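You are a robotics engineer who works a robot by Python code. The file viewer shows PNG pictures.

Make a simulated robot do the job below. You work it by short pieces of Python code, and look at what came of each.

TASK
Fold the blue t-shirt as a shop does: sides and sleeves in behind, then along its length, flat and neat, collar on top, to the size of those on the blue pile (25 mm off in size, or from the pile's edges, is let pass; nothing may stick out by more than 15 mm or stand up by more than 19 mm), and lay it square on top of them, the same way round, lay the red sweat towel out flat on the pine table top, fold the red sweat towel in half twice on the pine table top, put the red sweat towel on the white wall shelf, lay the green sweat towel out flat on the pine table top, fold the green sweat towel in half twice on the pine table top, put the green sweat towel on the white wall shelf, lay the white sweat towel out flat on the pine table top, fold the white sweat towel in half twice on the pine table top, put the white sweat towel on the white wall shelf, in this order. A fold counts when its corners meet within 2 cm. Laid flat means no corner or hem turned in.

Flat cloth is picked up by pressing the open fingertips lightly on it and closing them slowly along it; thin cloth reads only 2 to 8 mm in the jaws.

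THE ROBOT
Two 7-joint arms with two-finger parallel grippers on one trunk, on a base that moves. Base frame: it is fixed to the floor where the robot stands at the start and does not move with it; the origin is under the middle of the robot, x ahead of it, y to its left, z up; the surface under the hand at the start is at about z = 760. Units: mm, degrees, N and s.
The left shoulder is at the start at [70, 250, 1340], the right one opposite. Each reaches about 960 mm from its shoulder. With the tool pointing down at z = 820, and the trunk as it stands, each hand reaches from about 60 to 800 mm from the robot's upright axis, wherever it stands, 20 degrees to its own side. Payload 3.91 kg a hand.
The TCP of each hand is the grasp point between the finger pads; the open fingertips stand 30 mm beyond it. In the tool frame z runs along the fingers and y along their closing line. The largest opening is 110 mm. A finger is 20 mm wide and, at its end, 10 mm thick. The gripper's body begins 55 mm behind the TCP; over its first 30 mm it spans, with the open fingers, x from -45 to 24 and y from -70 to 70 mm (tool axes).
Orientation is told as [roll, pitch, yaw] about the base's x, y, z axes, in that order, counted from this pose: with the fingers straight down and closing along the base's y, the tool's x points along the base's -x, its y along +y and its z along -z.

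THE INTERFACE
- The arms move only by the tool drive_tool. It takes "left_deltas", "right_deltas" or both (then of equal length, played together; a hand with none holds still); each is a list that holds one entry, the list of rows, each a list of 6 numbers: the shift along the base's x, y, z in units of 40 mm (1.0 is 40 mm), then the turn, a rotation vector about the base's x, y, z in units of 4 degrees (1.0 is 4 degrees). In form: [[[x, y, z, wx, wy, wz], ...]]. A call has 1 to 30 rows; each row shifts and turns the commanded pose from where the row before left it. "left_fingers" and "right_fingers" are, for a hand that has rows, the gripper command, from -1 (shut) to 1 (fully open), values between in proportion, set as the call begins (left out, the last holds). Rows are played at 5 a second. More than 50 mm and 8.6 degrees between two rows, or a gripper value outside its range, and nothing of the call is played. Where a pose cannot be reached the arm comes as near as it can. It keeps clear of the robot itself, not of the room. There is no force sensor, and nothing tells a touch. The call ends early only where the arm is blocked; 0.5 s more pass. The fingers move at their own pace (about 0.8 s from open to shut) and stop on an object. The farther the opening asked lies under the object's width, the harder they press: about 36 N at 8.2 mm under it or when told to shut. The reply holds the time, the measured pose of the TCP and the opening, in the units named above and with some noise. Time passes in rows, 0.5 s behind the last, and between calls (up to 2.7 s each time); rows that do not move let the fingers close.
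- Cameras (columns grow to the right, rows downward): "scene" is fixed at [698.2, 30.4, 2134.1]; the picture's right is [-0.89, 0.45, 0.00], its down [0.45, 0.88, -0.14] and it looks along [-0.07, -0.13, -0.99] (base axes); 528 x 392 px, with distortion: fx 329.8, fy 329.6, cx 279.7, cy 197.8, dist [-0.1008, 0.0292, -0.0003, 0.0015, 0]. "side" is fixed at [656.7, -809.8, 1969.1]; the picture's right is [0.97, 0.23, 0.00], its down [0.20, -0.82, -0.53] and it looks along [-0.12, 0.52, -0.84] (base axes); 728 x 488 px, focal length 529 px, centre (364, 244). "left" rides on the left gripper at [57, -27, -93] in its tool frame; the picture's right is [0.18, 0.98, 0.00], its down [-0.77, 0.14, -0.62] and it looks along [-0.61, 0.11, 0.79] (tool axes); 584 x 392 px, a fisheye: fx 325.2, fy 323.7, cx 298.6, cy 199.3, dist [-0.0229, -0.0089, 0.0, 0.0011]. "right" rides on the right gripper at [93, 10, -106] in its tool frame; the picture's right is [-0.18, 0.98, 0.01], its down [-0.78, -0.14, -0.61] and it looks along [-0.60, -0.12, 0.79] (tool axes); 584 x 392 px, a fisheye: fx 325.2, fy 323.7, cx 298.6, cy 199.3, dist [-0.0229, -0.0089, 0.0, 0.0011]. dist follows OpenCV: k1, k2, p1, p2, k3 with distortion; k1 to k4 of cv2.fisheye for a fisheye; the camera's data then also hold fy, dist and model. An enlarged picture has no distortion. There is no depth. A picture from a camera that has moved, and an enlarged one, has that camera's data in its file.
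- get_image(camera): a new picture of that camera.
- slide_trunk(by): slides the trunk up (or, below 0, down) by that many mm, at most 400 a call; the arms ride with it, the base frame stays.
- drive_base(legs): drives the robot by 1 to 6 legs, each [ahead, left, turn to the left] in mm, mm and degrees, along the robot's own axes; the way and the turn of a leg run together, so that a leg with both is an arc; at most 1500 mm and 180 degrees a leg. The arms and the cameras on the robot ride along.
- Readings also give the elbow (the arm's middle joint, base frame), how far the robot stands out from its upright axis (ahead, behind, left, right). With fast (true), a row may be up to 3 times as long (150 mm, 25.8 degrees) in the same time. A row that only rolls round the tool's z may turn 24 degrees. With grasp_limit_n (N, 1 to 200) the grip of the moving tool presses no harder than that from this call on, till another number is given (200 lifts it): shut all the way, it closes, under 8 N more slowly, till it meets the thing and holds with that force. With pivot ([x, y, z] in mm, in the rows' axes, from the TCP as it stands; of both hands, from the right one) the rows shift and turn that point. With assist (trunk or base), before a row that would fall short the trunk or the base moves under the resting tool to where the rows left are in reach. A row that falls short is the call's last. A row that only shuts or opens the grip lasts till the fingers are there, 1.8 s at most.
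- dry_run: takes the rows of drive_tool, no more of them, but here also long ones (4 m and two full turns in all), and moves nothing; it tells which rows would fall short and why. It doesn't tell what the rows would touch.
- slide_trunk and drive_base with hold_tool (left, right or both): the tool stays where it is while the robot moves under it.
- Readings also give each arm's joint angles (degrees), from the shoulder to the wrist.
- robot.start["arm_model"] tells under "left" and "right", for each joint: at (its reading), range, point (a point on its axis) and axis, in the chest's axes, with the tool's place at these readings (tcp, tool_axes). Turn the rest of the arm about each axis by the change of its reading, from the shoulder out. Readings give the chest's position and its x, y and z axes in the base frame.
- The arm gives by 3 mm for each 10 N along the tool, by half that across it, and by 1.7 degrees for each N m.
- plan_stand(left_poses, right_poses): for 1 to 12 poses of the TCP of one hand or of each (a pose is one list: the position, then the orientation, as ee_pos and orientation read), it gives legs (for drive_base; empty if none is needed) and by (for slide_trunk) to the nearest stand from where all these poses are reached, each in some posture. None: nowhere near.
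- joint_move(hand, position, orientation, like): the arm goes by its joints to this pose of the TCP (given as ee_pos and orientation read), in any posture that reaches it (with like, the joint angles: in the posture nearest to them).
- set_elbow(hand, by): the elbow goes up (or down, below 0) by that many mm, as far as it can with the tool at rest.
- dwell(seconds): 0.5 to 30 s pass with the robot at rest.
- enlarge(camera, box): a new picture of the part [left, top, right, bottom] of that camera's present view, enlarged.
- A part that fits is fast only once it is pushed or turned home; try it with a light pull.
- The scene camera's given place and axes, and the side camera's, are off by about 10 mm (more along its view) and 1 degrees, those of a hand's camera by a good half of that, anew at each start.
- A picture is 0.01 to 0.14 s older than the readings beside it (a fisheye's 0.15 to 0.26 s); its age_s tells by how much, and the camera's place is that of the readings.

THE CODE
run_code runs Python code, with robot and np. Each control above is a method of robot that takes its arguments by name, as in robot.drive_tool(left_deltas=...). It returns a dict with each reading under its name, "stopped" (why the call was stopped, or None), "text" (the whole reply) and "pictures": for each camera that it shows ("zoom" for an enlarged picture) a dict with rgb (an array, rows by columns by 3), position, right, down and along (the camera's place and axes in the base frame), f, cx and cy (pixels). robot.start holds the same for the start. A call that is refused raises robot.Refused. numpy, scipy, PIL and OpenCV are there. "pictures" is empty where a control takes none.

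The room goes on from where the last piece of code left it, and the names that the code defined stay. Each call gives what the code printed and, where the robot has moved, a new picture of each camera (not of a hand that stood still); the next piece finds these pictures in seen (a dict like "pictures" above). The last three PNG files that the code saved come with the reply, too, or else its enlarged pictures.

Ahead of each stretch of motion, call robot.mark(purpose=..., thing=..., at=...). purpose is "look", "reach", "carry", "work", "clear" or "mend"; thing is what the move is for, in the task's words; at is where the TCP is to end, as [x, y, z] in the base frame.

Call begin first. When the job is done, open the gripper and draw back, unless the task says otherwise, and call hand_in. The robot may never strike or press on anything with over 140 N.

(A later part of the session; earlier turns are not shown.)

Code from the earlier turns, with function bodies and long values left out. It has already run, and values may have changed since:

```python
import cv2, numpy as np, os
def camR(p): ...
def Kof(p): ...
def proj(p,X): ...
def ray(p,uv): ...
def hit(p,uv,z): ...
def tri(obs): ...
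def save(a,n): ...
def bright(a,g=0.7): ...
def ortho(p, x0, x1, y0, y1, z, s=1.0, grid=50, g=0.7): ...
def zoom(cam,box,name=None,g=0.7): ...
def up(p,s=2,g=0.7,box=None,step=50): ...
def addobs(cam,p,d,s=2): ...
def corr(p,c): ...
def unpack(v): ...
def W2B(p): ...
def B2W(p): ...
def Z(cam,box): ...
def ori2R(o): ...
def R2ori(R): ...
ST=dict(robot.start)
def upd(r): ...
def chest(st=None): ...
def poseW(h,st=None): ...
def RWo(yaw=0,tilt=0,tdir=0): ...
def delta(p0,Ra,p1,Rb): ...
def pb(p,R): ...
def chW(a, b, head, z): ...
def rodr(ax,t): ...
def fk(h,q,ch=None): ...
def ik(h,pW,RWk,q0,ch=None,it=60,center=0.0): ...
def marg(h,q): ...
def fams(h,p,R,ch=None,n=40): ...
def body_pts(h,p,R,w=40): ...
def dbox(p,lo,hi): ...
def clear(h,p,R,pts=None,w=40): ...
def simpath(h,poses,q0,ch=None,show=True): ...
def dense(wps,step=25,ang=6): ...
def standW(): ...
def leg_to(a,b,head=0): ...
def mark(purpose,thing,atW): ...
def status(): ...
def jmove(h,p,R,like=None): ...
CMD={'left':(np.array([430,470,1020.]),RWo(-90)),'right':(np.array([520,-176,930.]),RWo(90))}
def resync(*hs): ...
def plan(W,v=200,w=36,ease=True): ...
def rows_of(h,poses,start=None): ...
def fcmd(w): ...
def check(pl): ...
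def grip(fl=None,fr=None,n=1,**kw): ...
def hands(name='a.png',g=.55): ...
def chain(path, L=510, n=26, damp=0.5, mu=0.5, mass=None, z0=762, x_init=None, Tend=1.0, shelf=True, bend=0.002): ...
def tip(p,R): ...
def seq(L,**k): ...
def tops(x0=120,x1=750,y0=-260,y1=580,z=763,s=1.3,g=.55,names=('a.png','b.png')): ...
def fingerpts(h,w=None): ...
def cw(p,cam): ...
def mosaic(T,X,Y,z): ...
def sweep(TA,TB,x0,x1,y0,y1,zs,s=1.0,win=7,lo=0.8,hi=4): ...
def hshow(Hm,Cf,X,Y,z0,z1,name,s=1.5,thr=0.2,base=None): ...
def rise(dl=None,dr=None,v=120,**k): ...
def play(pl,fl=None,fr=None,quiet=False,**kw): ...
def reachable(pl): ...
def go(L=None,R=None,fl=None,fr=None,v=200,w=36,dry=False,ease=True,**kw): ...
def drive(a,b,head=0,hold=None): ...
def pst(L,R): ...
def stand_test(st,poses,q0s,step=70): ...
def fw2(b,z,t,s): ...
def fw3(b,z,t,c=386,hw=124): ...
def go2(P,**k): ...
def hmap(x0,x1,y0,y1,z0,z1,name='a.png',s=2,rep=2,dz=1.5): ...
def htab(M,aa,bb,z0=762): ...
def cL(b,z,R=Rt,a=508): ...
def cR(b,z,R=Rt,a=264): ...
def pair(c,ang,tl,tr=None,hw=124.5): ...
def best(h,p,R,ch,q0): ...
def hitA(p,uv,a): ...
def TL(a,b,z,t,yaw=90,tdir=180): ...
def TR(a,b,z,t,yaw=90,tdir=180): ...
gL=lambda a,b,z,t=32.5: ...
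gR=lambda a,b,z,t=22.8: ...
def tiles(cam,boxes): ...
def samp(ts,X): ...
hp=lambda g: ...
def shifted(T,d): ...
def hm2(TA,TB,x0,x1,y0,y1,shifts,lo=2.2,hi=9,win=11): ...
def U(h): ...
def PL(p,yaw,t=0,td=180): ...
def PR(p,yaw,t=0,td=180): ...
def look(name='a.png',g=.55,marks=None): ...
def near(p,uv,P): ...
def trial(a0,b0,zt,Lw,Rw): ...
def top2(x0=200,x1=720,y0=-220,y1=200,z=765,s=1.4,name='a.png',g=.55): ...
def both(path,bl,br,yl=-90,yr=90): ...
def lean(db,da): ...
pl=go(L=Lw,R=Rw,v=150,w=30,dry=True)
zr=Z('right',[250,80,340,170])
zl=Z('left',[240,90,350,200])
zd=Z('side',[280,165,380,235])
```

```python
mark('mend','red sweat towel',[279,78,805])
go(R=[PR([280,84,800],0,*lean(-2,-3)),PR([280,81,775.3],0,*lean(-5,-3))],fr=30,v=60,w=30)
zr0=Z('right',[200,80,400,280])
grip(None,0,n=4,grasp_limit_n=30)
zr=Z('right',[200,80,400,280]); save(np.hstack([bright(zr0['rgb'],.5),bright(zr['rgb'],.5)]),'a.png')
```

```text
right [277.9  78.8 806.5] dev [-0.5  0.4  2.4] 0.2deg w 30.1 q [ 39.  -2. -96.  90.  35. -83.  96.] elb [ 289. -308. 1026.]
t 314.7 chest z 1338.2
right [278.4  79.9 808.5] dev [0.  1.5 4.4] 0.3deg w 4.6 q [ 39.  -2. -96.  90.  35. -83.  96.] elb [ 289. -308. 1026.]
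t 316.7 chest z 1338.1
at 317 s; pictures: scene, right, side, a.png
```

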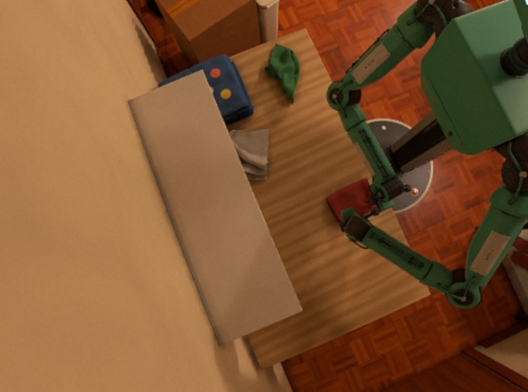

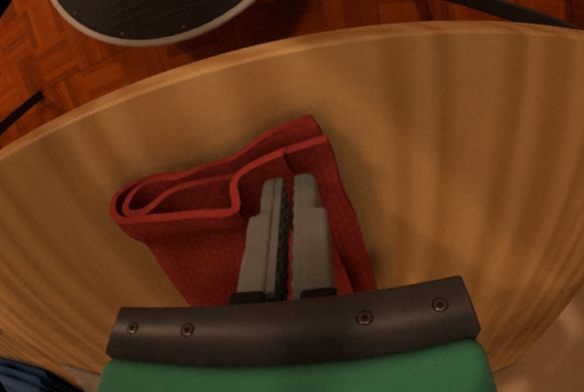

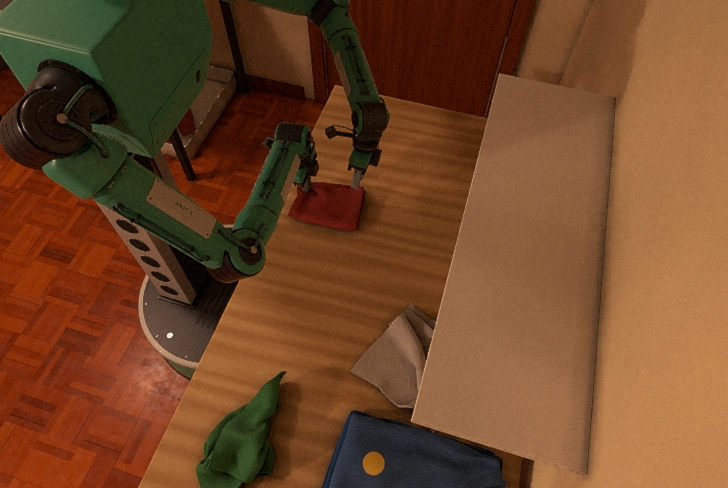

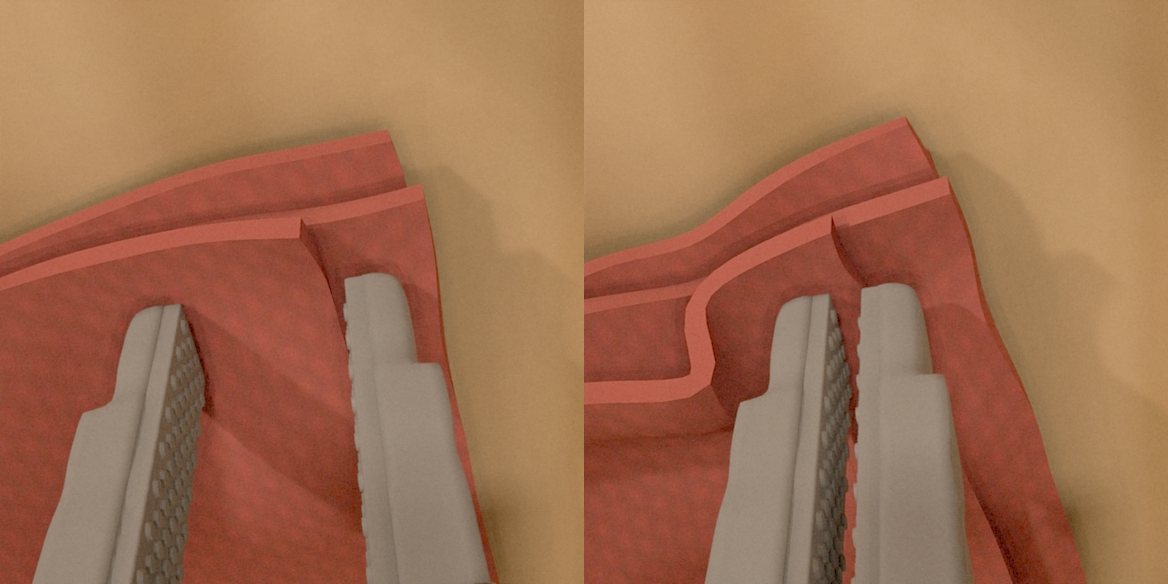

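```python
go(R=[PR([280,84,793],0,*lean(-2,-3))],v=50,w=30)
zr=Z('right',[100,60,400,300]); zd=Z('side',[280,165,380,235])
save(bright(zr['rgb'],.5),'a.png'); save(bright(zd['rgb'],.5),'b.png')
```

```text
right [278.2  82.7 821.7] dev [-0.3 -0.2 -0.2] 0.3deg w 3.4 q [ 40.  -4. -95.  90.  37. -88.  96.] elb [ 293. -294. 1031.]
t 317.5 chest z 1338.0
at 318 s; pictures: scene, right, side, a.png, b.png
```

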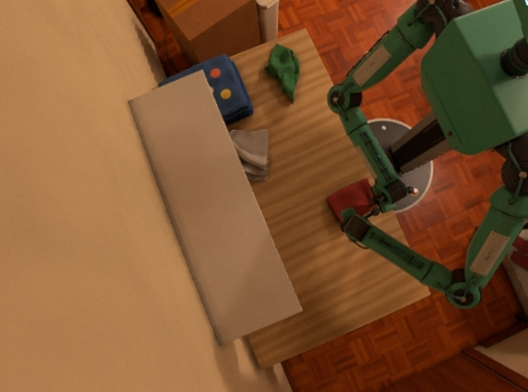

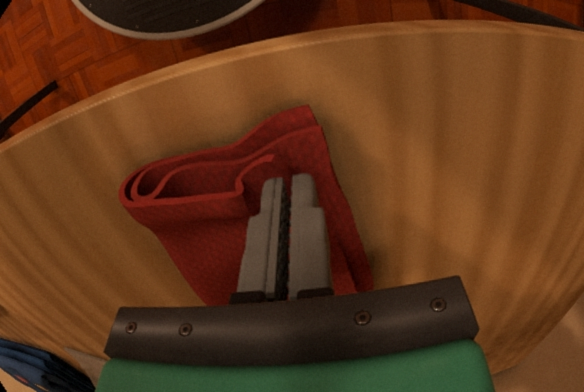

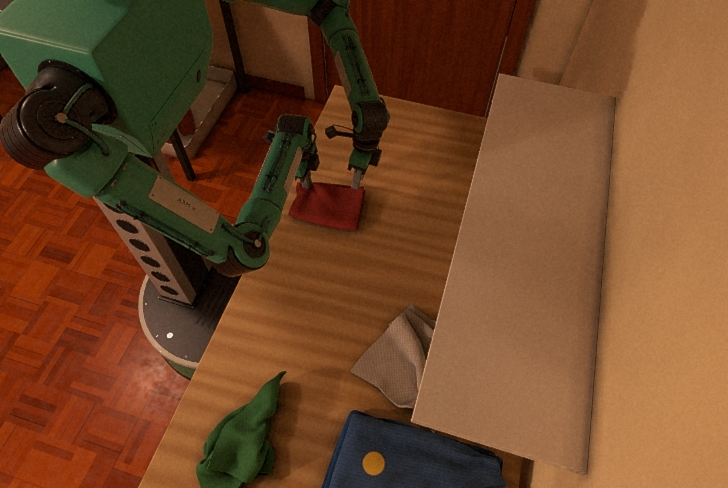

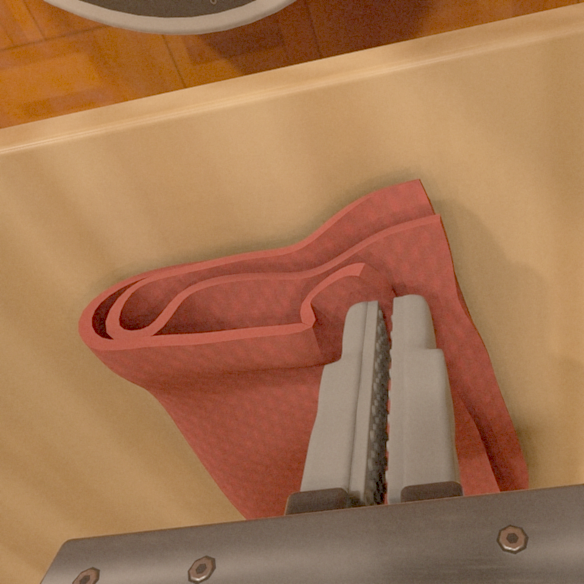

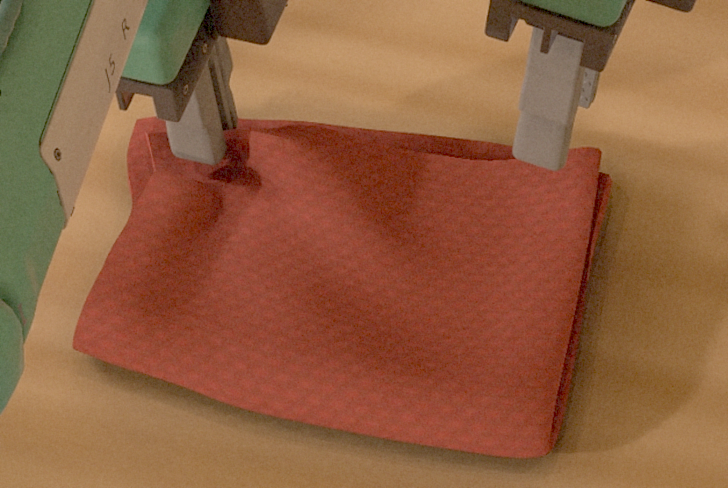

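```python
print('2nd',hit(zr,(419,180),768),'3rd',hit(zr,(438,215),773),'top',hit(zr,(362,265),790), 'fold',hit(zr,(82,328),778))
go(R=[PR([277,103,791],0,*lean(6,-3))],v=45,w=30)
zr=Z('right',[100,60,400,300]); zd=Z('side',[280,165,380,235])
save(bright(zr['rgb'],.5),'a.png'); save(bright(zd['rgb'],.5),'b.png')
```

```text
2nd [246.   98.3 768. ] 3rd [256.5 102.4 773. ] top [259.5  77.3 790. ] fold [272.4 -28.1 778. ]
right [274.8 106.7 820.1] dev [-0.7  0.6  0.3] 0.3deg w 3.3 q [ 40. -11. -96.  81.  38. -94.  96.] elb [ 288. -243. 1039.]
t 318.7 chest z 1338.1
at 319 s; pictures: scene, right, side, a.png, b.png
```

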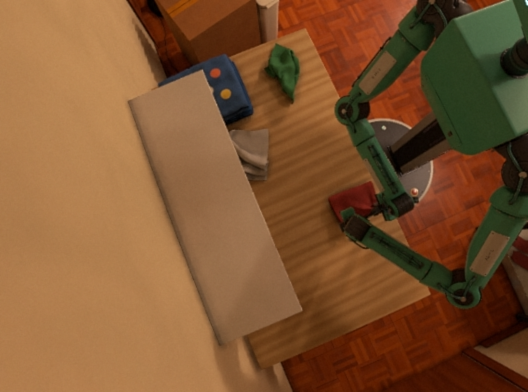

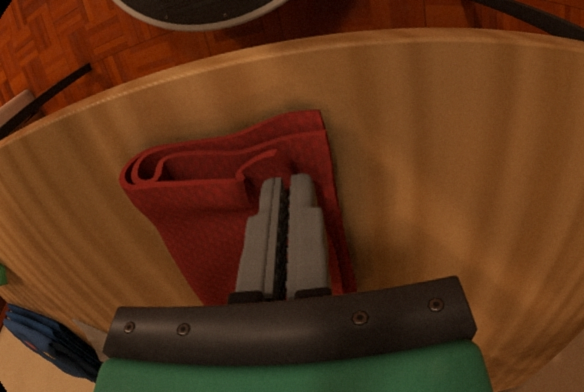

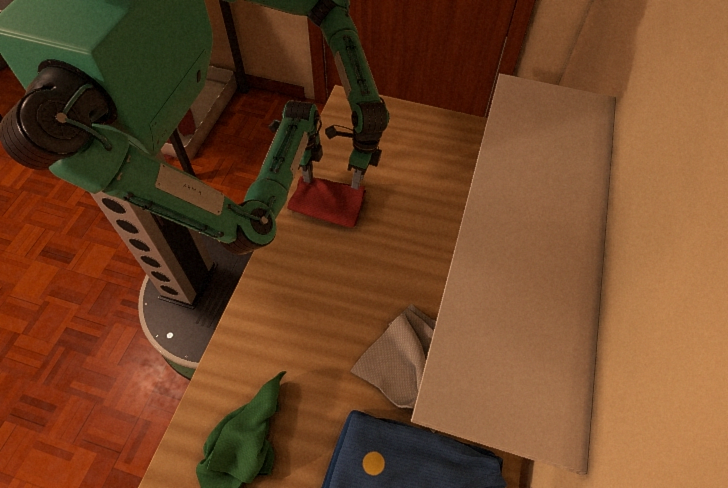

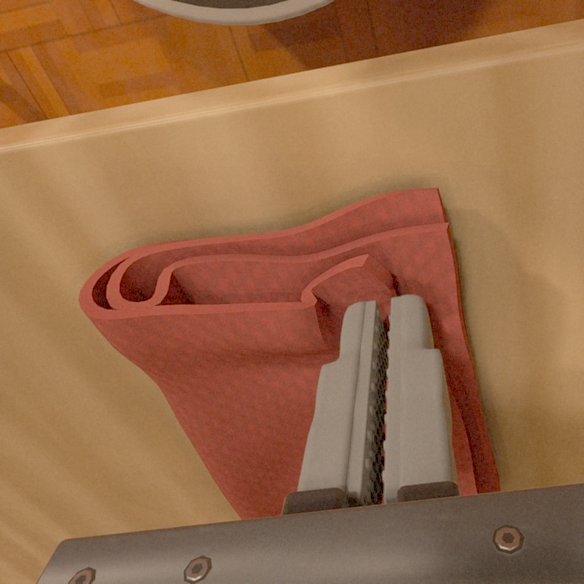

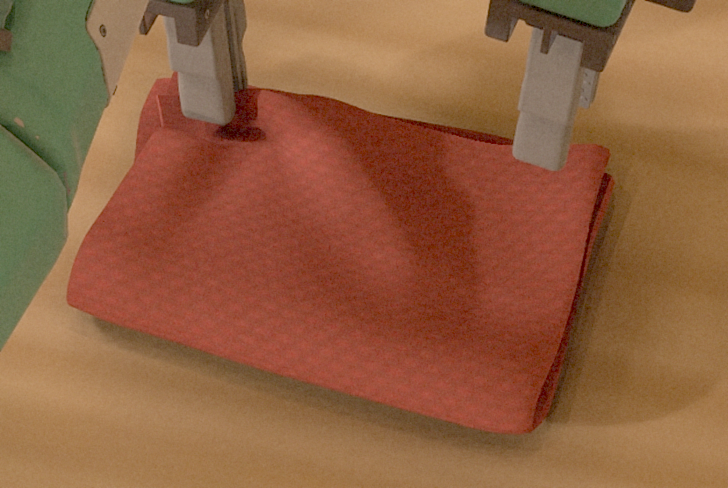

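```python
grip(None,14,n=1)
go(R=[PR([277,108,803],0,*lean(6,-3)),PR([277,108,826],0,*lean(5,-3))],v=60,w=30)
zr=Z('right',[100,60,400,300]); zd=Z('side',[280,165,380,235]); zr2=Z('right',[240,70,350,180])
save(np.hstack([bright(zr['rgb'],.5),bright(zr2['rgb'],.5)]),'a.png'); save(bright(zd['rgb'],.5),'b.png')
save(ortho(zr2,225,305,70,150,773,7,g=.5,grid=10),'c.png')
```

```text
right [275.5 106.5 819.5] dev [ 0.   0.4 -0.3] 0.3deg w 14.4 q [ 40. -11. -96.  81.  38. -94.  96.] elb [ 288. -243. 1039.]
t 319.3 chest z 1338.1
right [275.5 111.4 855.2] dev [0.  0.8 0.4] 0.4deg w 14.3 q [ 42. -12. -95.  85.  40. -97.  97.] elb [ 298. -242. 1048.]
t 321.0 chest z 1338.0
at 321 s; pictures: scene, right, side, a.png, b.png, c.png
```

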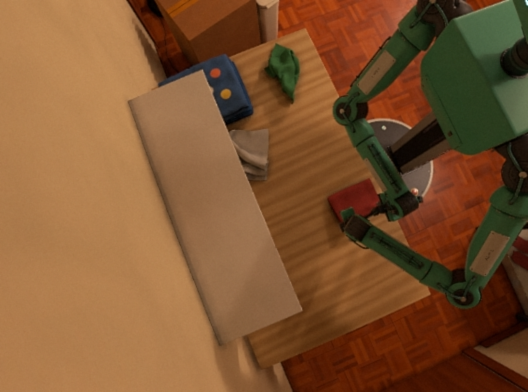

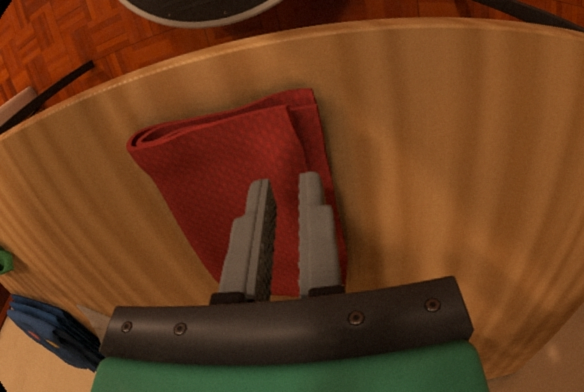

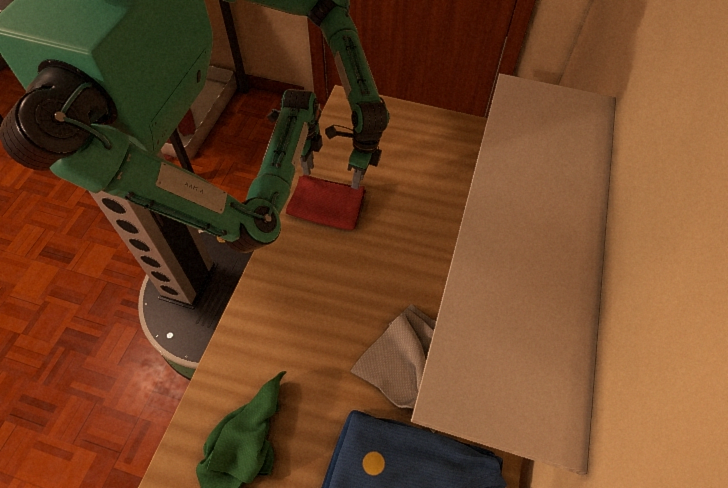

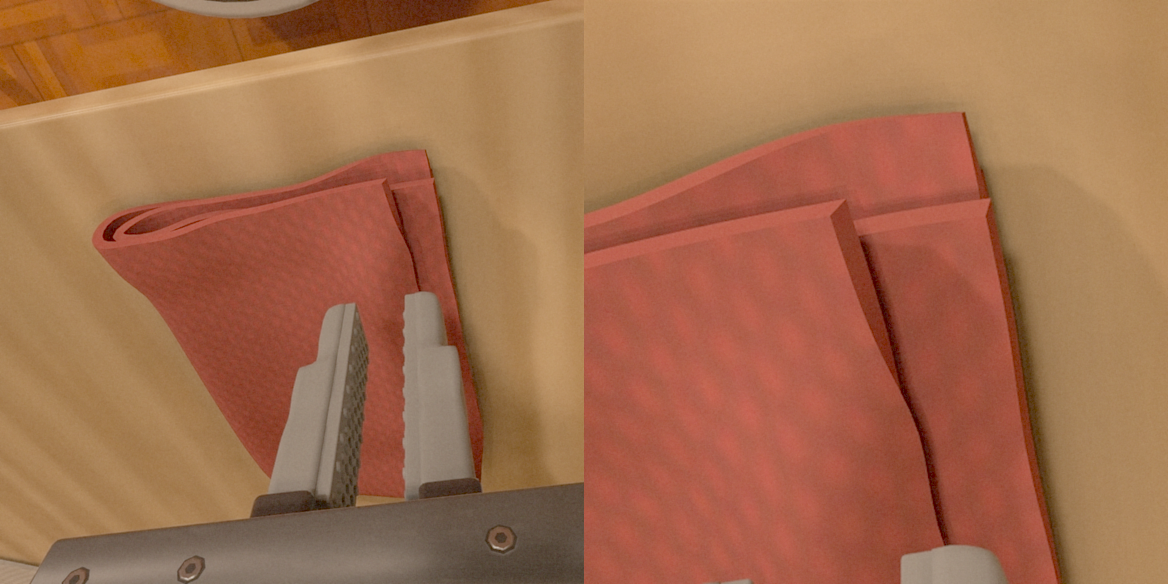

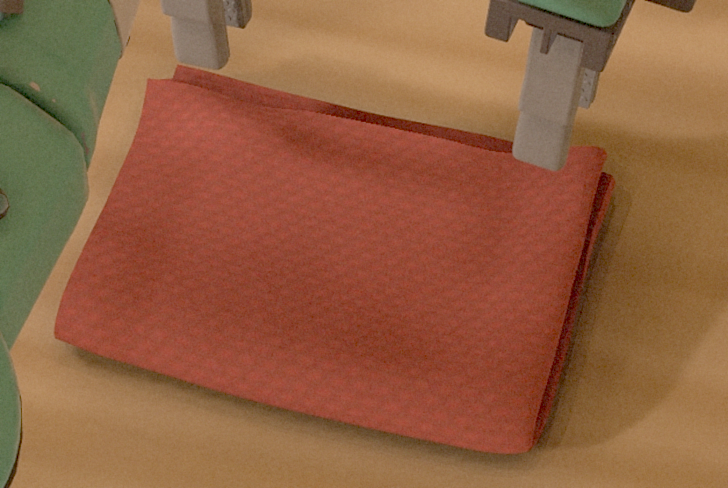

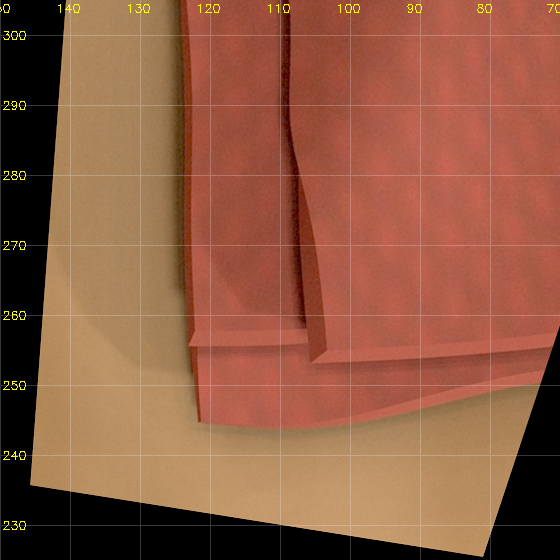

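```python
mark('reach','red sweat towel',[350,54,840])
go(L=[PL([440,200,880],-30,*lean(8,3)),PL([400,320,930],-90,0)],R=[PR([310,85,826],-2,*lean(2,-1)),PR([350,54,812],-4,0)],fl=44,fr=62,v=200,w=50)
a_,b_=top2(200,520,-100,200,z=776,s=2,name='c.png')
zr=Z('right',[60,20,480,300]); save(ortho(zr,220,480,-40,160,775,2.5,g=.5,grid=20),'a.png')
```

```text
left [399.8 319.3 963.6] dev [-0.2 -0.7 -0.1] 0.2deg w 44.4 q [ 47.  77. -72. 118.  70. -74. -47.] elb [ 127.  545. 1268.]
right [349.8  54.5 840.6] dev [-0.2  0.5 -0.4] 0.4deg w 61.8 q [ 44.  -1. -89.  87.  43. -90.  91.] elb [ 317. -316. 1050.]
t 323.9 chest z 1338.4
at 324 s; pictures: scene, right, left, side, c.png, a.png
```

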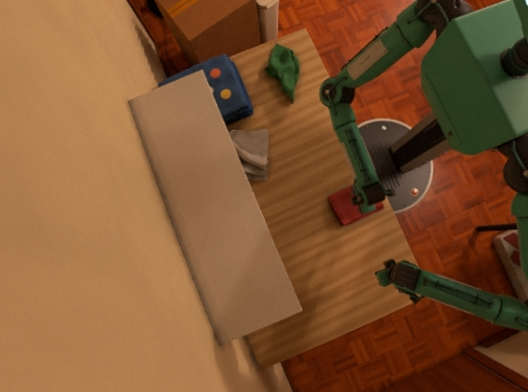

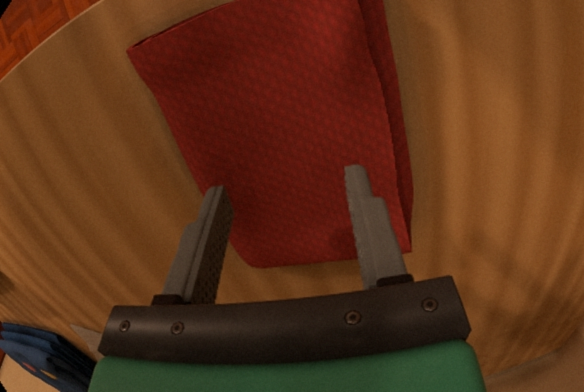

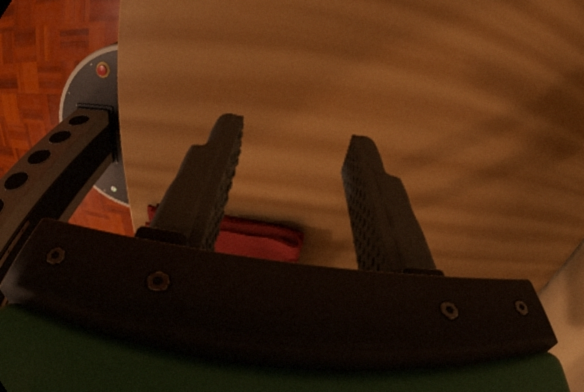

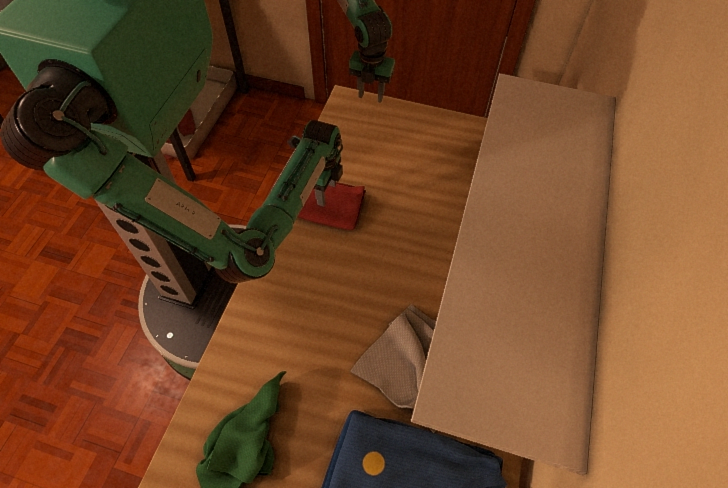

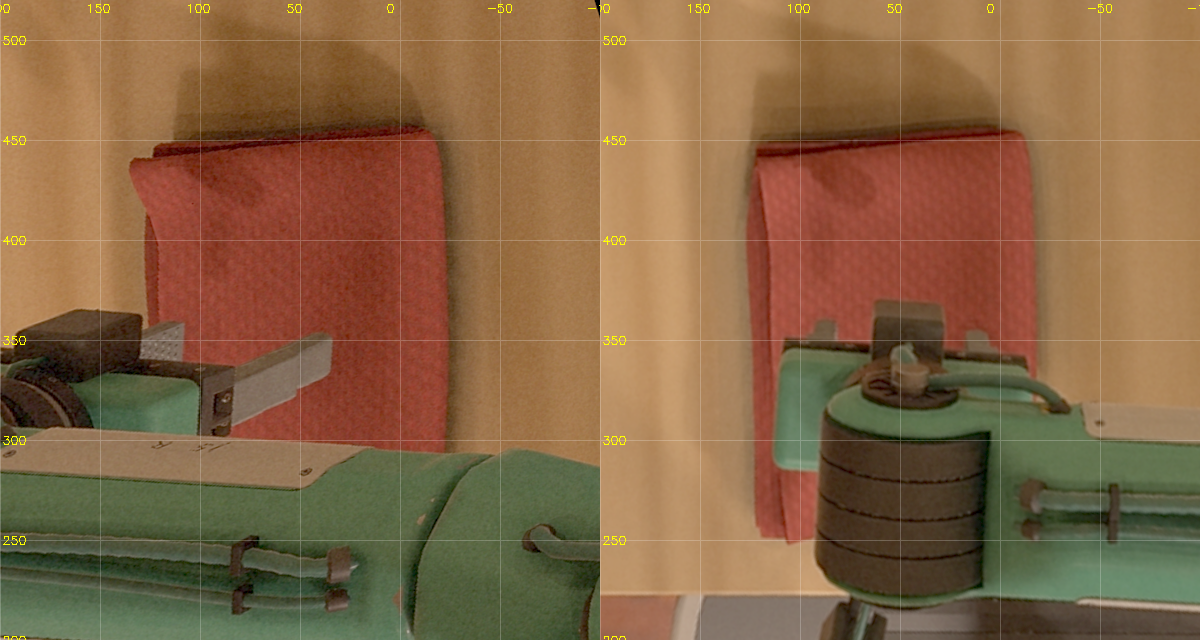

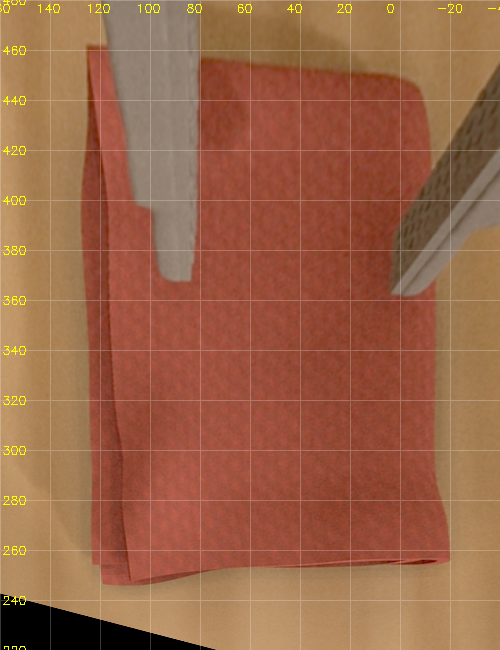

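```python
mark('mend','red sweat towel',[264,90,802])
go(R=[PR([350,54,785],0),PR([350,54,773.5],0)],fr=50,v=50,w=30)
go(R=[PR([335,68,773.5],35),PR([300,84,773.5],72),PR([264,90,773.5],90)],v=80,w=45)
zr=Z('right',[60,20,520,330]); save(bright(zr['rgb'],.5),'a.png')
a_,b_=top2(150,400,-60,240,z=772,s=2,name='c.png')
```

```text
right [349.8  54.5 805.3] dev [-0.2  0.5  2.8] 0.1deg w 50.1 q [ 42.  -1. -90.  83.  42. -85.  86.] elb [ 308. -313. 1043.]
t 325.3 chest z 1338.6
right [265.6  90.4 805. ] dev [1.6 0.4 2.5] 0.3deg w 49.9 q [  52.   -9. -110.   86.   52.  -77.   16.] elb [ 345. -260. 1092.]
t 328.0 chest z 1337.9
at 328 s; pictures: scene, right, side, a.png, c.png
```

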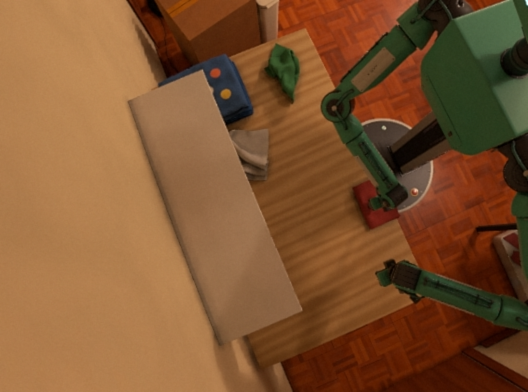

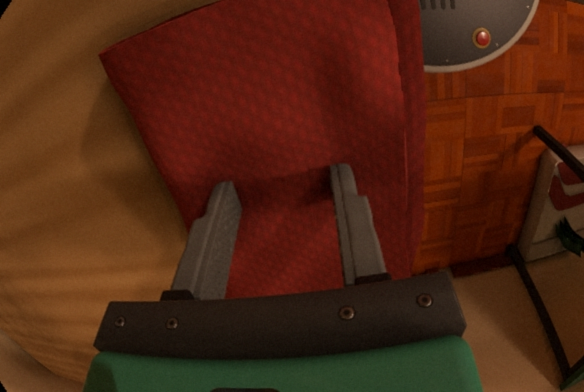

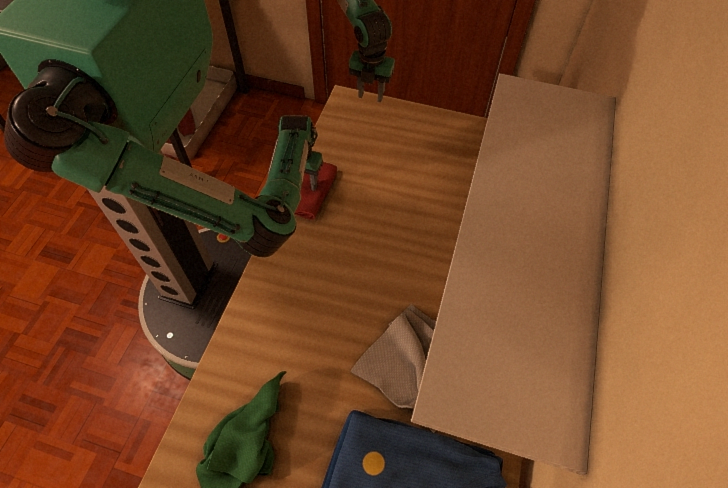

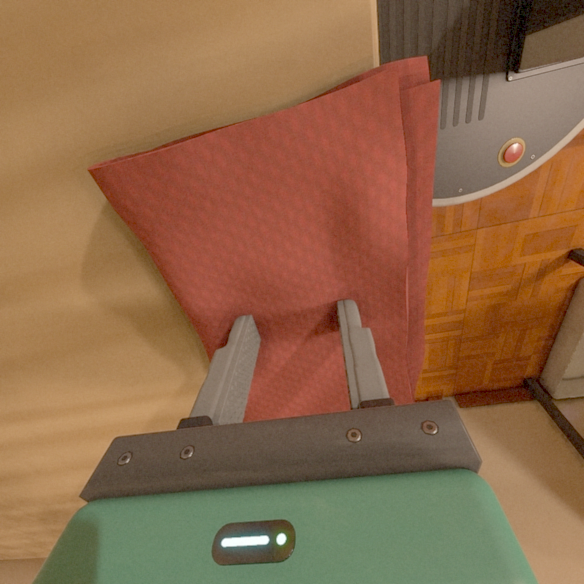

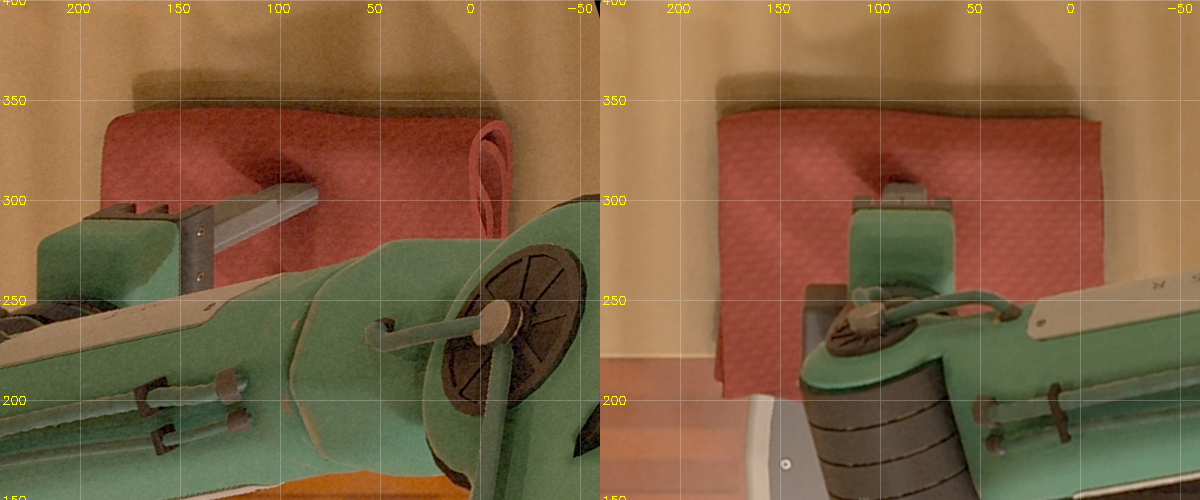

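```python
go(R=[PR([255,90,773.5],90)],v=50,w=30)
Lw=[PL([300,200,880],-90,5),PL([200,65,810],-90,10),PL([200,65,765],-90,10),PL([215,65,850],-90,20),PL([290,65,915],-90,45),PL([300,65,890],-90,60),PL([245,65,810],-90,75),PL([218,65,770],-90,85)]
Rw=[PR([255,90,800],90),PR([330,-200,900],90)]
o=simpath('left',dense([CMD['left']]+Lw),ST['left_joint angles'])
for x in o[::3]: print(np.round(x[3]),np.round(x[0]),int(x[1]))
pl=go(L=Lw,v=250,w=50,dry=True)
```

```text
right [255.8  90.8 804.8] dev [0.8 0.8 2.3] 0.2deg w 50.0 q [  52.   -9. -110.   87.   52.  -77.   17.] elb [ 343. -259. 1089.]
t 328.6 chest z 1337.9
left err 0 margin 3 clear shelf/wall/table [253.9 522.   42.7] q end [ -19.1   32.3  -69.2   93.9 -101.1  -76.5   31.6] elbow [ -65.3  361.9 1005. ]
[ 130.  549. 1263.] [ 47.  76. -72. 118.  70. -74. -47.] 0
[ 131.  545. 1248.] [ 43.  75. -75. 126.  60. -72. -35.] 0
[ 140.  535. 1218.] [ 38.  70. -78. 133.  47. -73. -23.] 0
[ 152.  513. 1172.] [ 33.  63. -82. 136.  34. -77. -13.] 0
[ 159.  478. 1117.] [ 28.  55. -87. 136.  22. -83.  -5.] 0
[ 151.  434. 1062.] [ 22.  45. -90. 133.  12. -88.  -0.] 0
[ 129.  432. 1051.] [ 17.  45. -87. 129.   6. -85.  -2.] 0
[ 112.  434. 1049.] [ 13.  45. -83. 139.  -2. -93.  -5.] 0
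[  69.  428. 1036.] [  4.  44. -74. 141. -19. -92. -12.] 0
[  11.  417. 1027.] [ -7.  42. -65. 138. -38. -81. -17.] 0
[ -30.  411. 1029.] [-15.  41. -64. 128. -60. -71.  -5.] 0
[ -50.  399. 1025.] [-18.  39. -67. 115. -80. -70.  12.] 0
[ -62.  374. 1011.] [-19.  34. -69.  99. -96. -74.  27.] 0
left err 0 margin 2 clear shelf/wall/table [271.7 538.6  45.3] q end [ -18.2   32.5  -70.6   93.9 -100.3  -77.4   31.4] elbow [ -59.9  363.5 1004.3]
rows 18 dry: left hand would fall short: row 5, 6, 7, 8, 9, 10, 11, 12, 13, 14, 15, 16, 17, 18 (row 5: the arm would meet the other arm; short by 33.0 mm and 1.0 degrees; another posture of the arm reaches the last pose; with assist the robot looks for a place from which the rows are in reach)
at 329 s; pictures: scene, right, side
```

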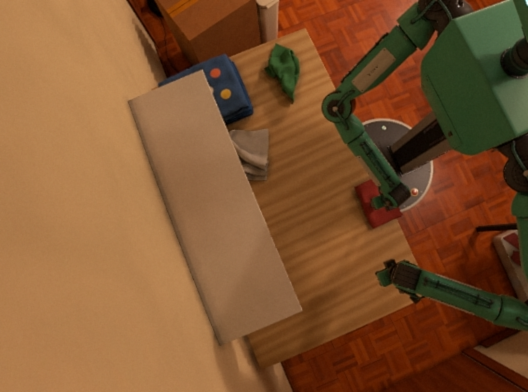

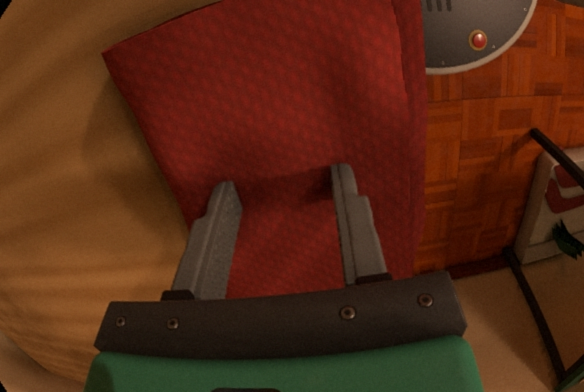

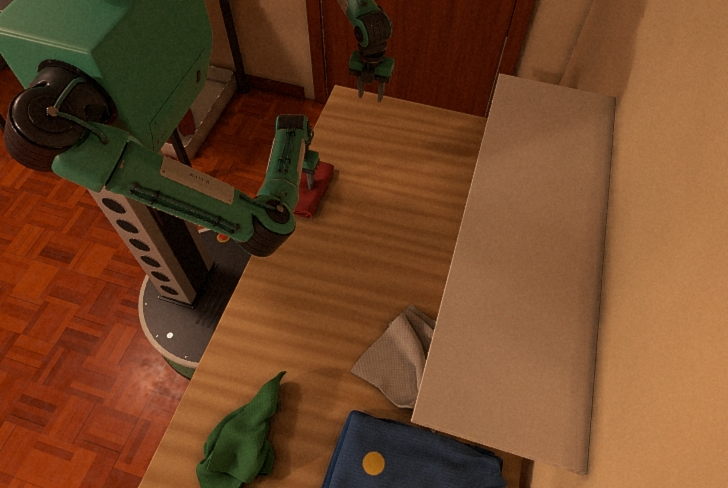

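```python
mark('reach','red sweat towel',[170,65,800])
r=upd(robot.slide_trunk(by=100)); resync()
Lw=[PL([290,240,930],-90,18),PL([195,110,830],-90,48),PL([178,62,795],-90,60)]
Rw=[PR([300,-60,900],90),PR([345,-230,930],90),PR([360,-300,945],90)]
pl=go(L=Lw,R=Rw,v=220,w=45,dry=True)
```

```text
left err 0 margin 12 clear shelf/wall/table [269.1 539.1 108.8] q end [-16.2  34.2 -75.8  96.9 -75.  -70.3  23. ] elbow [ -47.9  373.4 1106.2]
right err 0 margin 18 clear shelf/wall/table [292.8 562.  165.1] q end [ 52.6  51.2 -93.9 119.5  52.3 -74.  -15.7] elbow [ 249.4 -634.9 1277.6]
rows 12 dry: every row is in reach
at 330 s; pictures: scene, right, left, side
```

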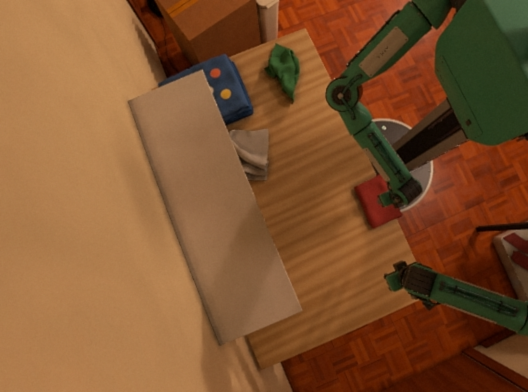

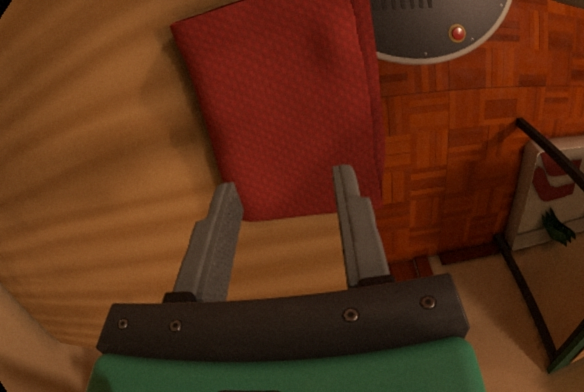

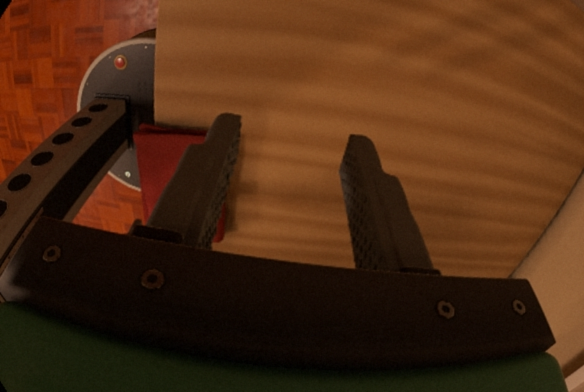

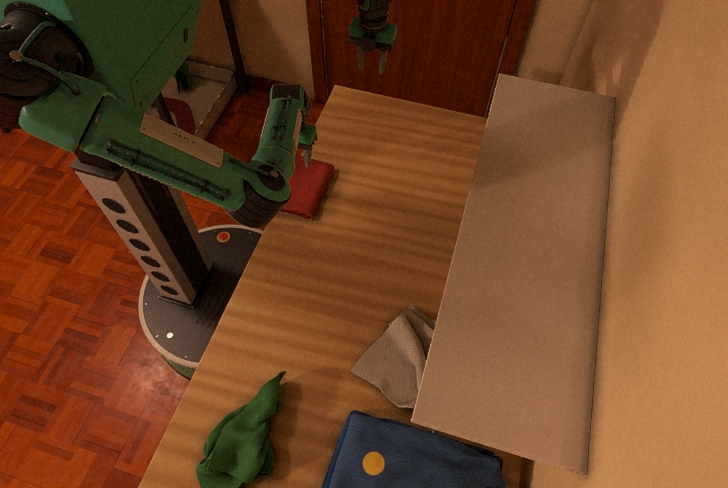

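```python
Rw=[PR([258,-30,880],90,5,270),PR([262,-110,860],90,14,270),PR([262,-130,845],90,20,270)]
go(L=Lw,R=Rw,v=220,w=45,fl=42,fr=80)
zl=Z('left',[100,0,500,300]); zr=Z('right',[170,60,400,290])
save(np.hstack([bright(zl['rgb'],.5),bright(zr['rgb'],.5)]),'a.png')
a_,b_=top2(150,400,-60,240,z=775,s=2,name='c.png')
```

```text
left [151.1  62.7 814.6] dev [-0.9  0.7  0.9] 0.3deg w 42.4 q [ -3.  36. -95.  97. -66. -82.  28.] elb [  26.  378. 1103.]
right [ 261.2 -140.1  873.3] dev [-0.8  0.2  1.1] 0.1deg w 80.2 q [  52.   31. -117.  112.   32.  -47.   13.] elb [ 309. -535. 1215.]
t 333.9 chest z 1438.4
at 334 s; pictures: scene, right, left, side, a.png, c.png
```

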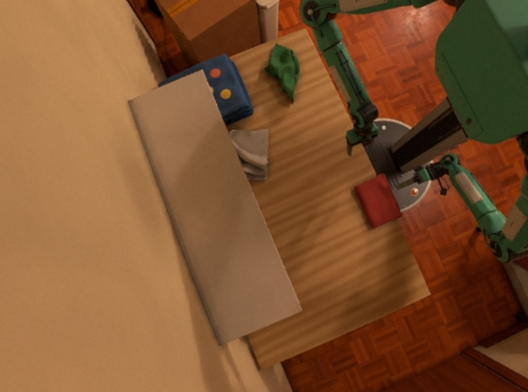

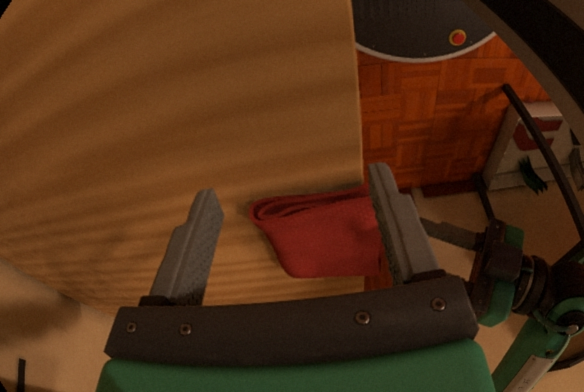

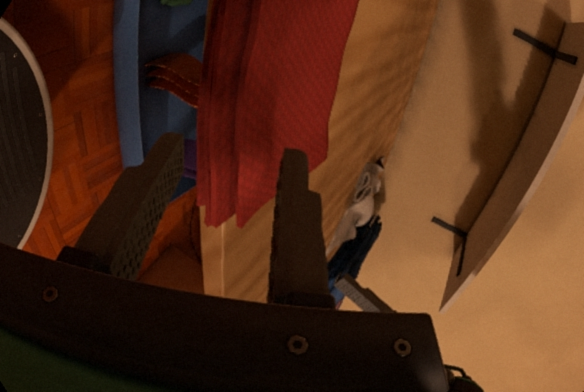

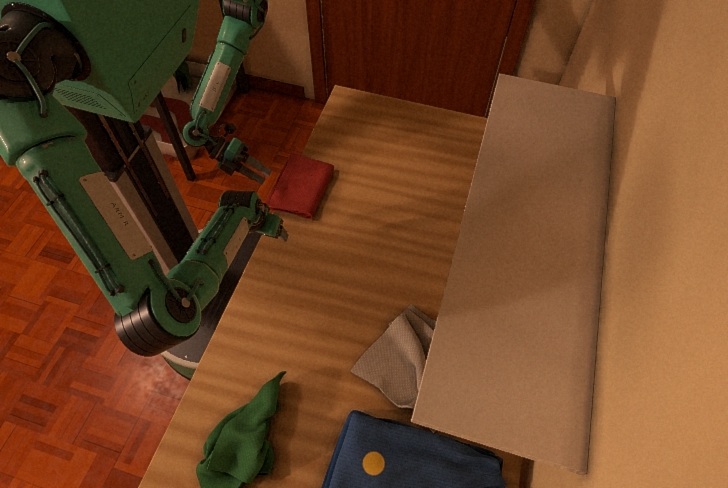

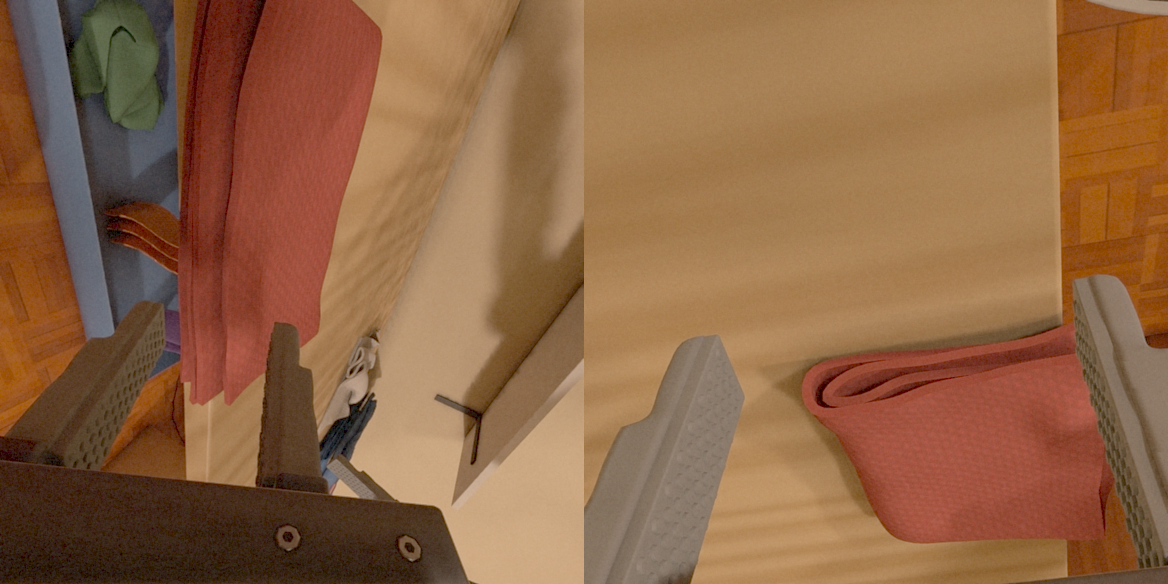

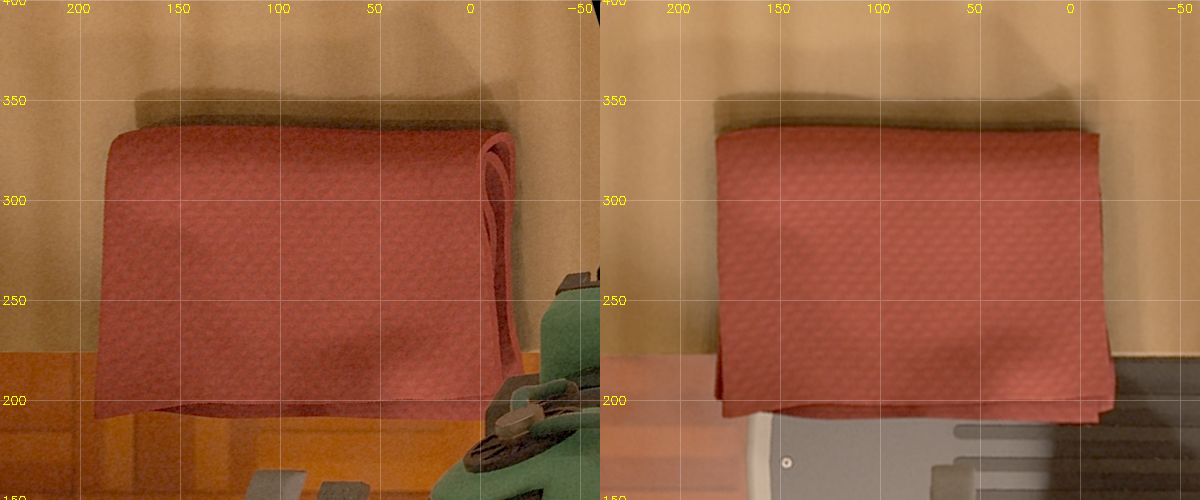

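```python
p0=cw(robot.start['pictures']['scene'],'scene'); u=proj(p0,np.array([200,-12,772.])); print(u)
box=[int(u[0]-44),int(u[1]-33),int(u[0]+44),int(u[1]+33)]
qs=[Z('scene',box) for _ in range(4)]; zc=qs[0]; zc['rgb']=np.mean([q['rgb'] for q in qs],0).astype(np.uint8)
c=cv2.resize(bright(zc['rgb'],.5)[146:246,214:314],None,fx=5.84,fy=5.84,interpolation=cv2.INTER_CUBIC)
qs=[Z('left',[170,160,270,260]) for _ in range(4)]; zl=qs[0]; zl['rgb']=np.mean([q['rgb'] for q in qs],0).astype(np.uint8)
save(np.hstack([bright(zl['rgb'],.42),c]),'a.png')
```

```text
[381.6 174.6]
at 334 s; pictures: a.png
```

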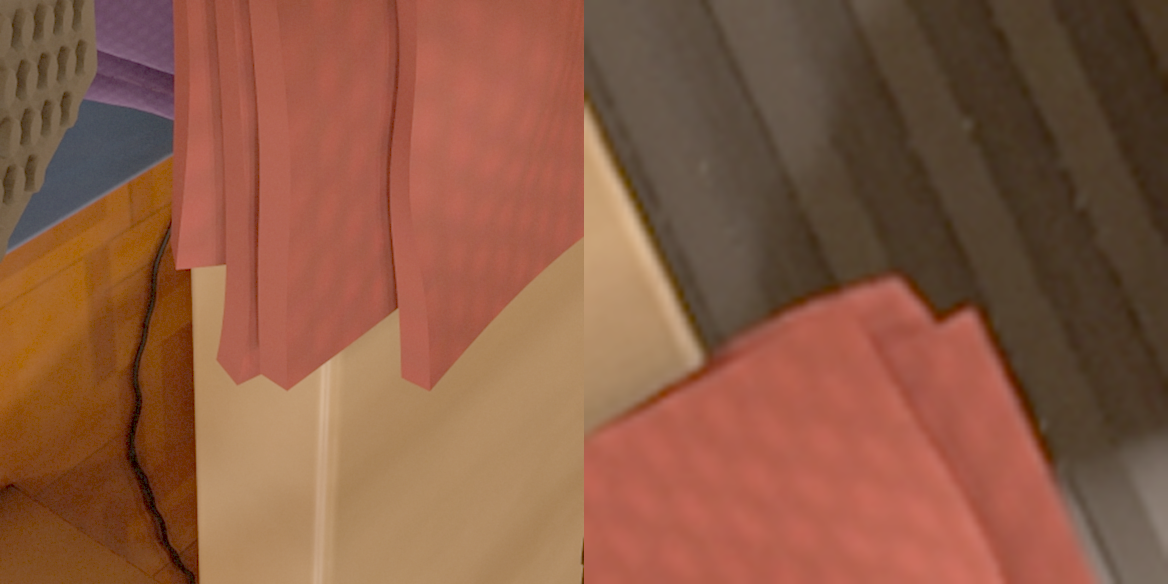

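```python
cv=lambda x,y:(214+(x-584)/5.84,146+y/5.84)
for n,l,s in(('2nd',(238,385),(897,272)),('3rd',(288,390),(975,305)),('top',(430,390),(858,308))):
    print(n,tri([(zl,l),(zc,cv(*s))]))
print('bottom',[hit(zl,(190,268),z) for z in(764,766,768,770)], zl['position'])
```

```text
2nd (array([195.4, -14.1, 766.9]), [array([-7.4, 31.1]), array([-2. ,  4.8])])
3rd (array([192.1,  -5.9, 777.2]), [array([-7.5, 32.5]), array([-2. ,  4.8])])
top (array([207.9, -11.2, 785.5]), [array([-5.1, 23.3]), array([-1.4,  3.7])])
bottom [array([192.2,   9.2, 764. ]), array([190.2,  11.6, 766. ]), array([188.1,  14.1, 768. ]), array([186. ,  16.6, 770. ])] [ 84.5 137.9 868.4]
at 334 s; pictures: none, as the robot has not moved
```

```python
mark('mend','red sweat towel',[208,50,805])
def upad(a,z,t,w,b): # pose from the place of the upper pad's edge
    return PL([a-w/2*np.cos(np.radians(t)),b,z-w/2*np.sin(np.radians(t))],-90,t)
go(L=[PL([180,52,774],-90,60),PL([200,50,771],-90,60),PL([223,50,771],-90,60)],v=70,w=30)
zl0=Z('left',[100,0,500,300])
go(L=[upad(229,780,50,21,50),upad(229,779,25,21,50)],fl=21,v=60,w=36)
zl1=Z('left',[100,0,500,300]); zr=Z('right',[200,60,450,290])
save(np.hstack([bright(zl0['rgb'],.5),bright(zl1['rgb'],.5)]),'a.png'); save(bright(zr['rgb'],.5),'b.png')
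```

```text
left [197.   49.7 790.8] dev [-0.1 -0.3  1.1] 0.3deg w 42.4 q [  1.  33. -93.  92. -63. -78.  28.] elb [  47.  359. 1091.]
t 335.5 chest z 1438.3
left [206.8  49.7 806.3] dev [-0.  -0.3  0.8] 0.2deg w 20.3 q [  8.  38. -87. 109. -16. -71.   3.] elb [  87.  393. 1115.]
t 337.3 chest z 1437.5
at 337 s; pictures: scene, left, side, a.png, b.png
```

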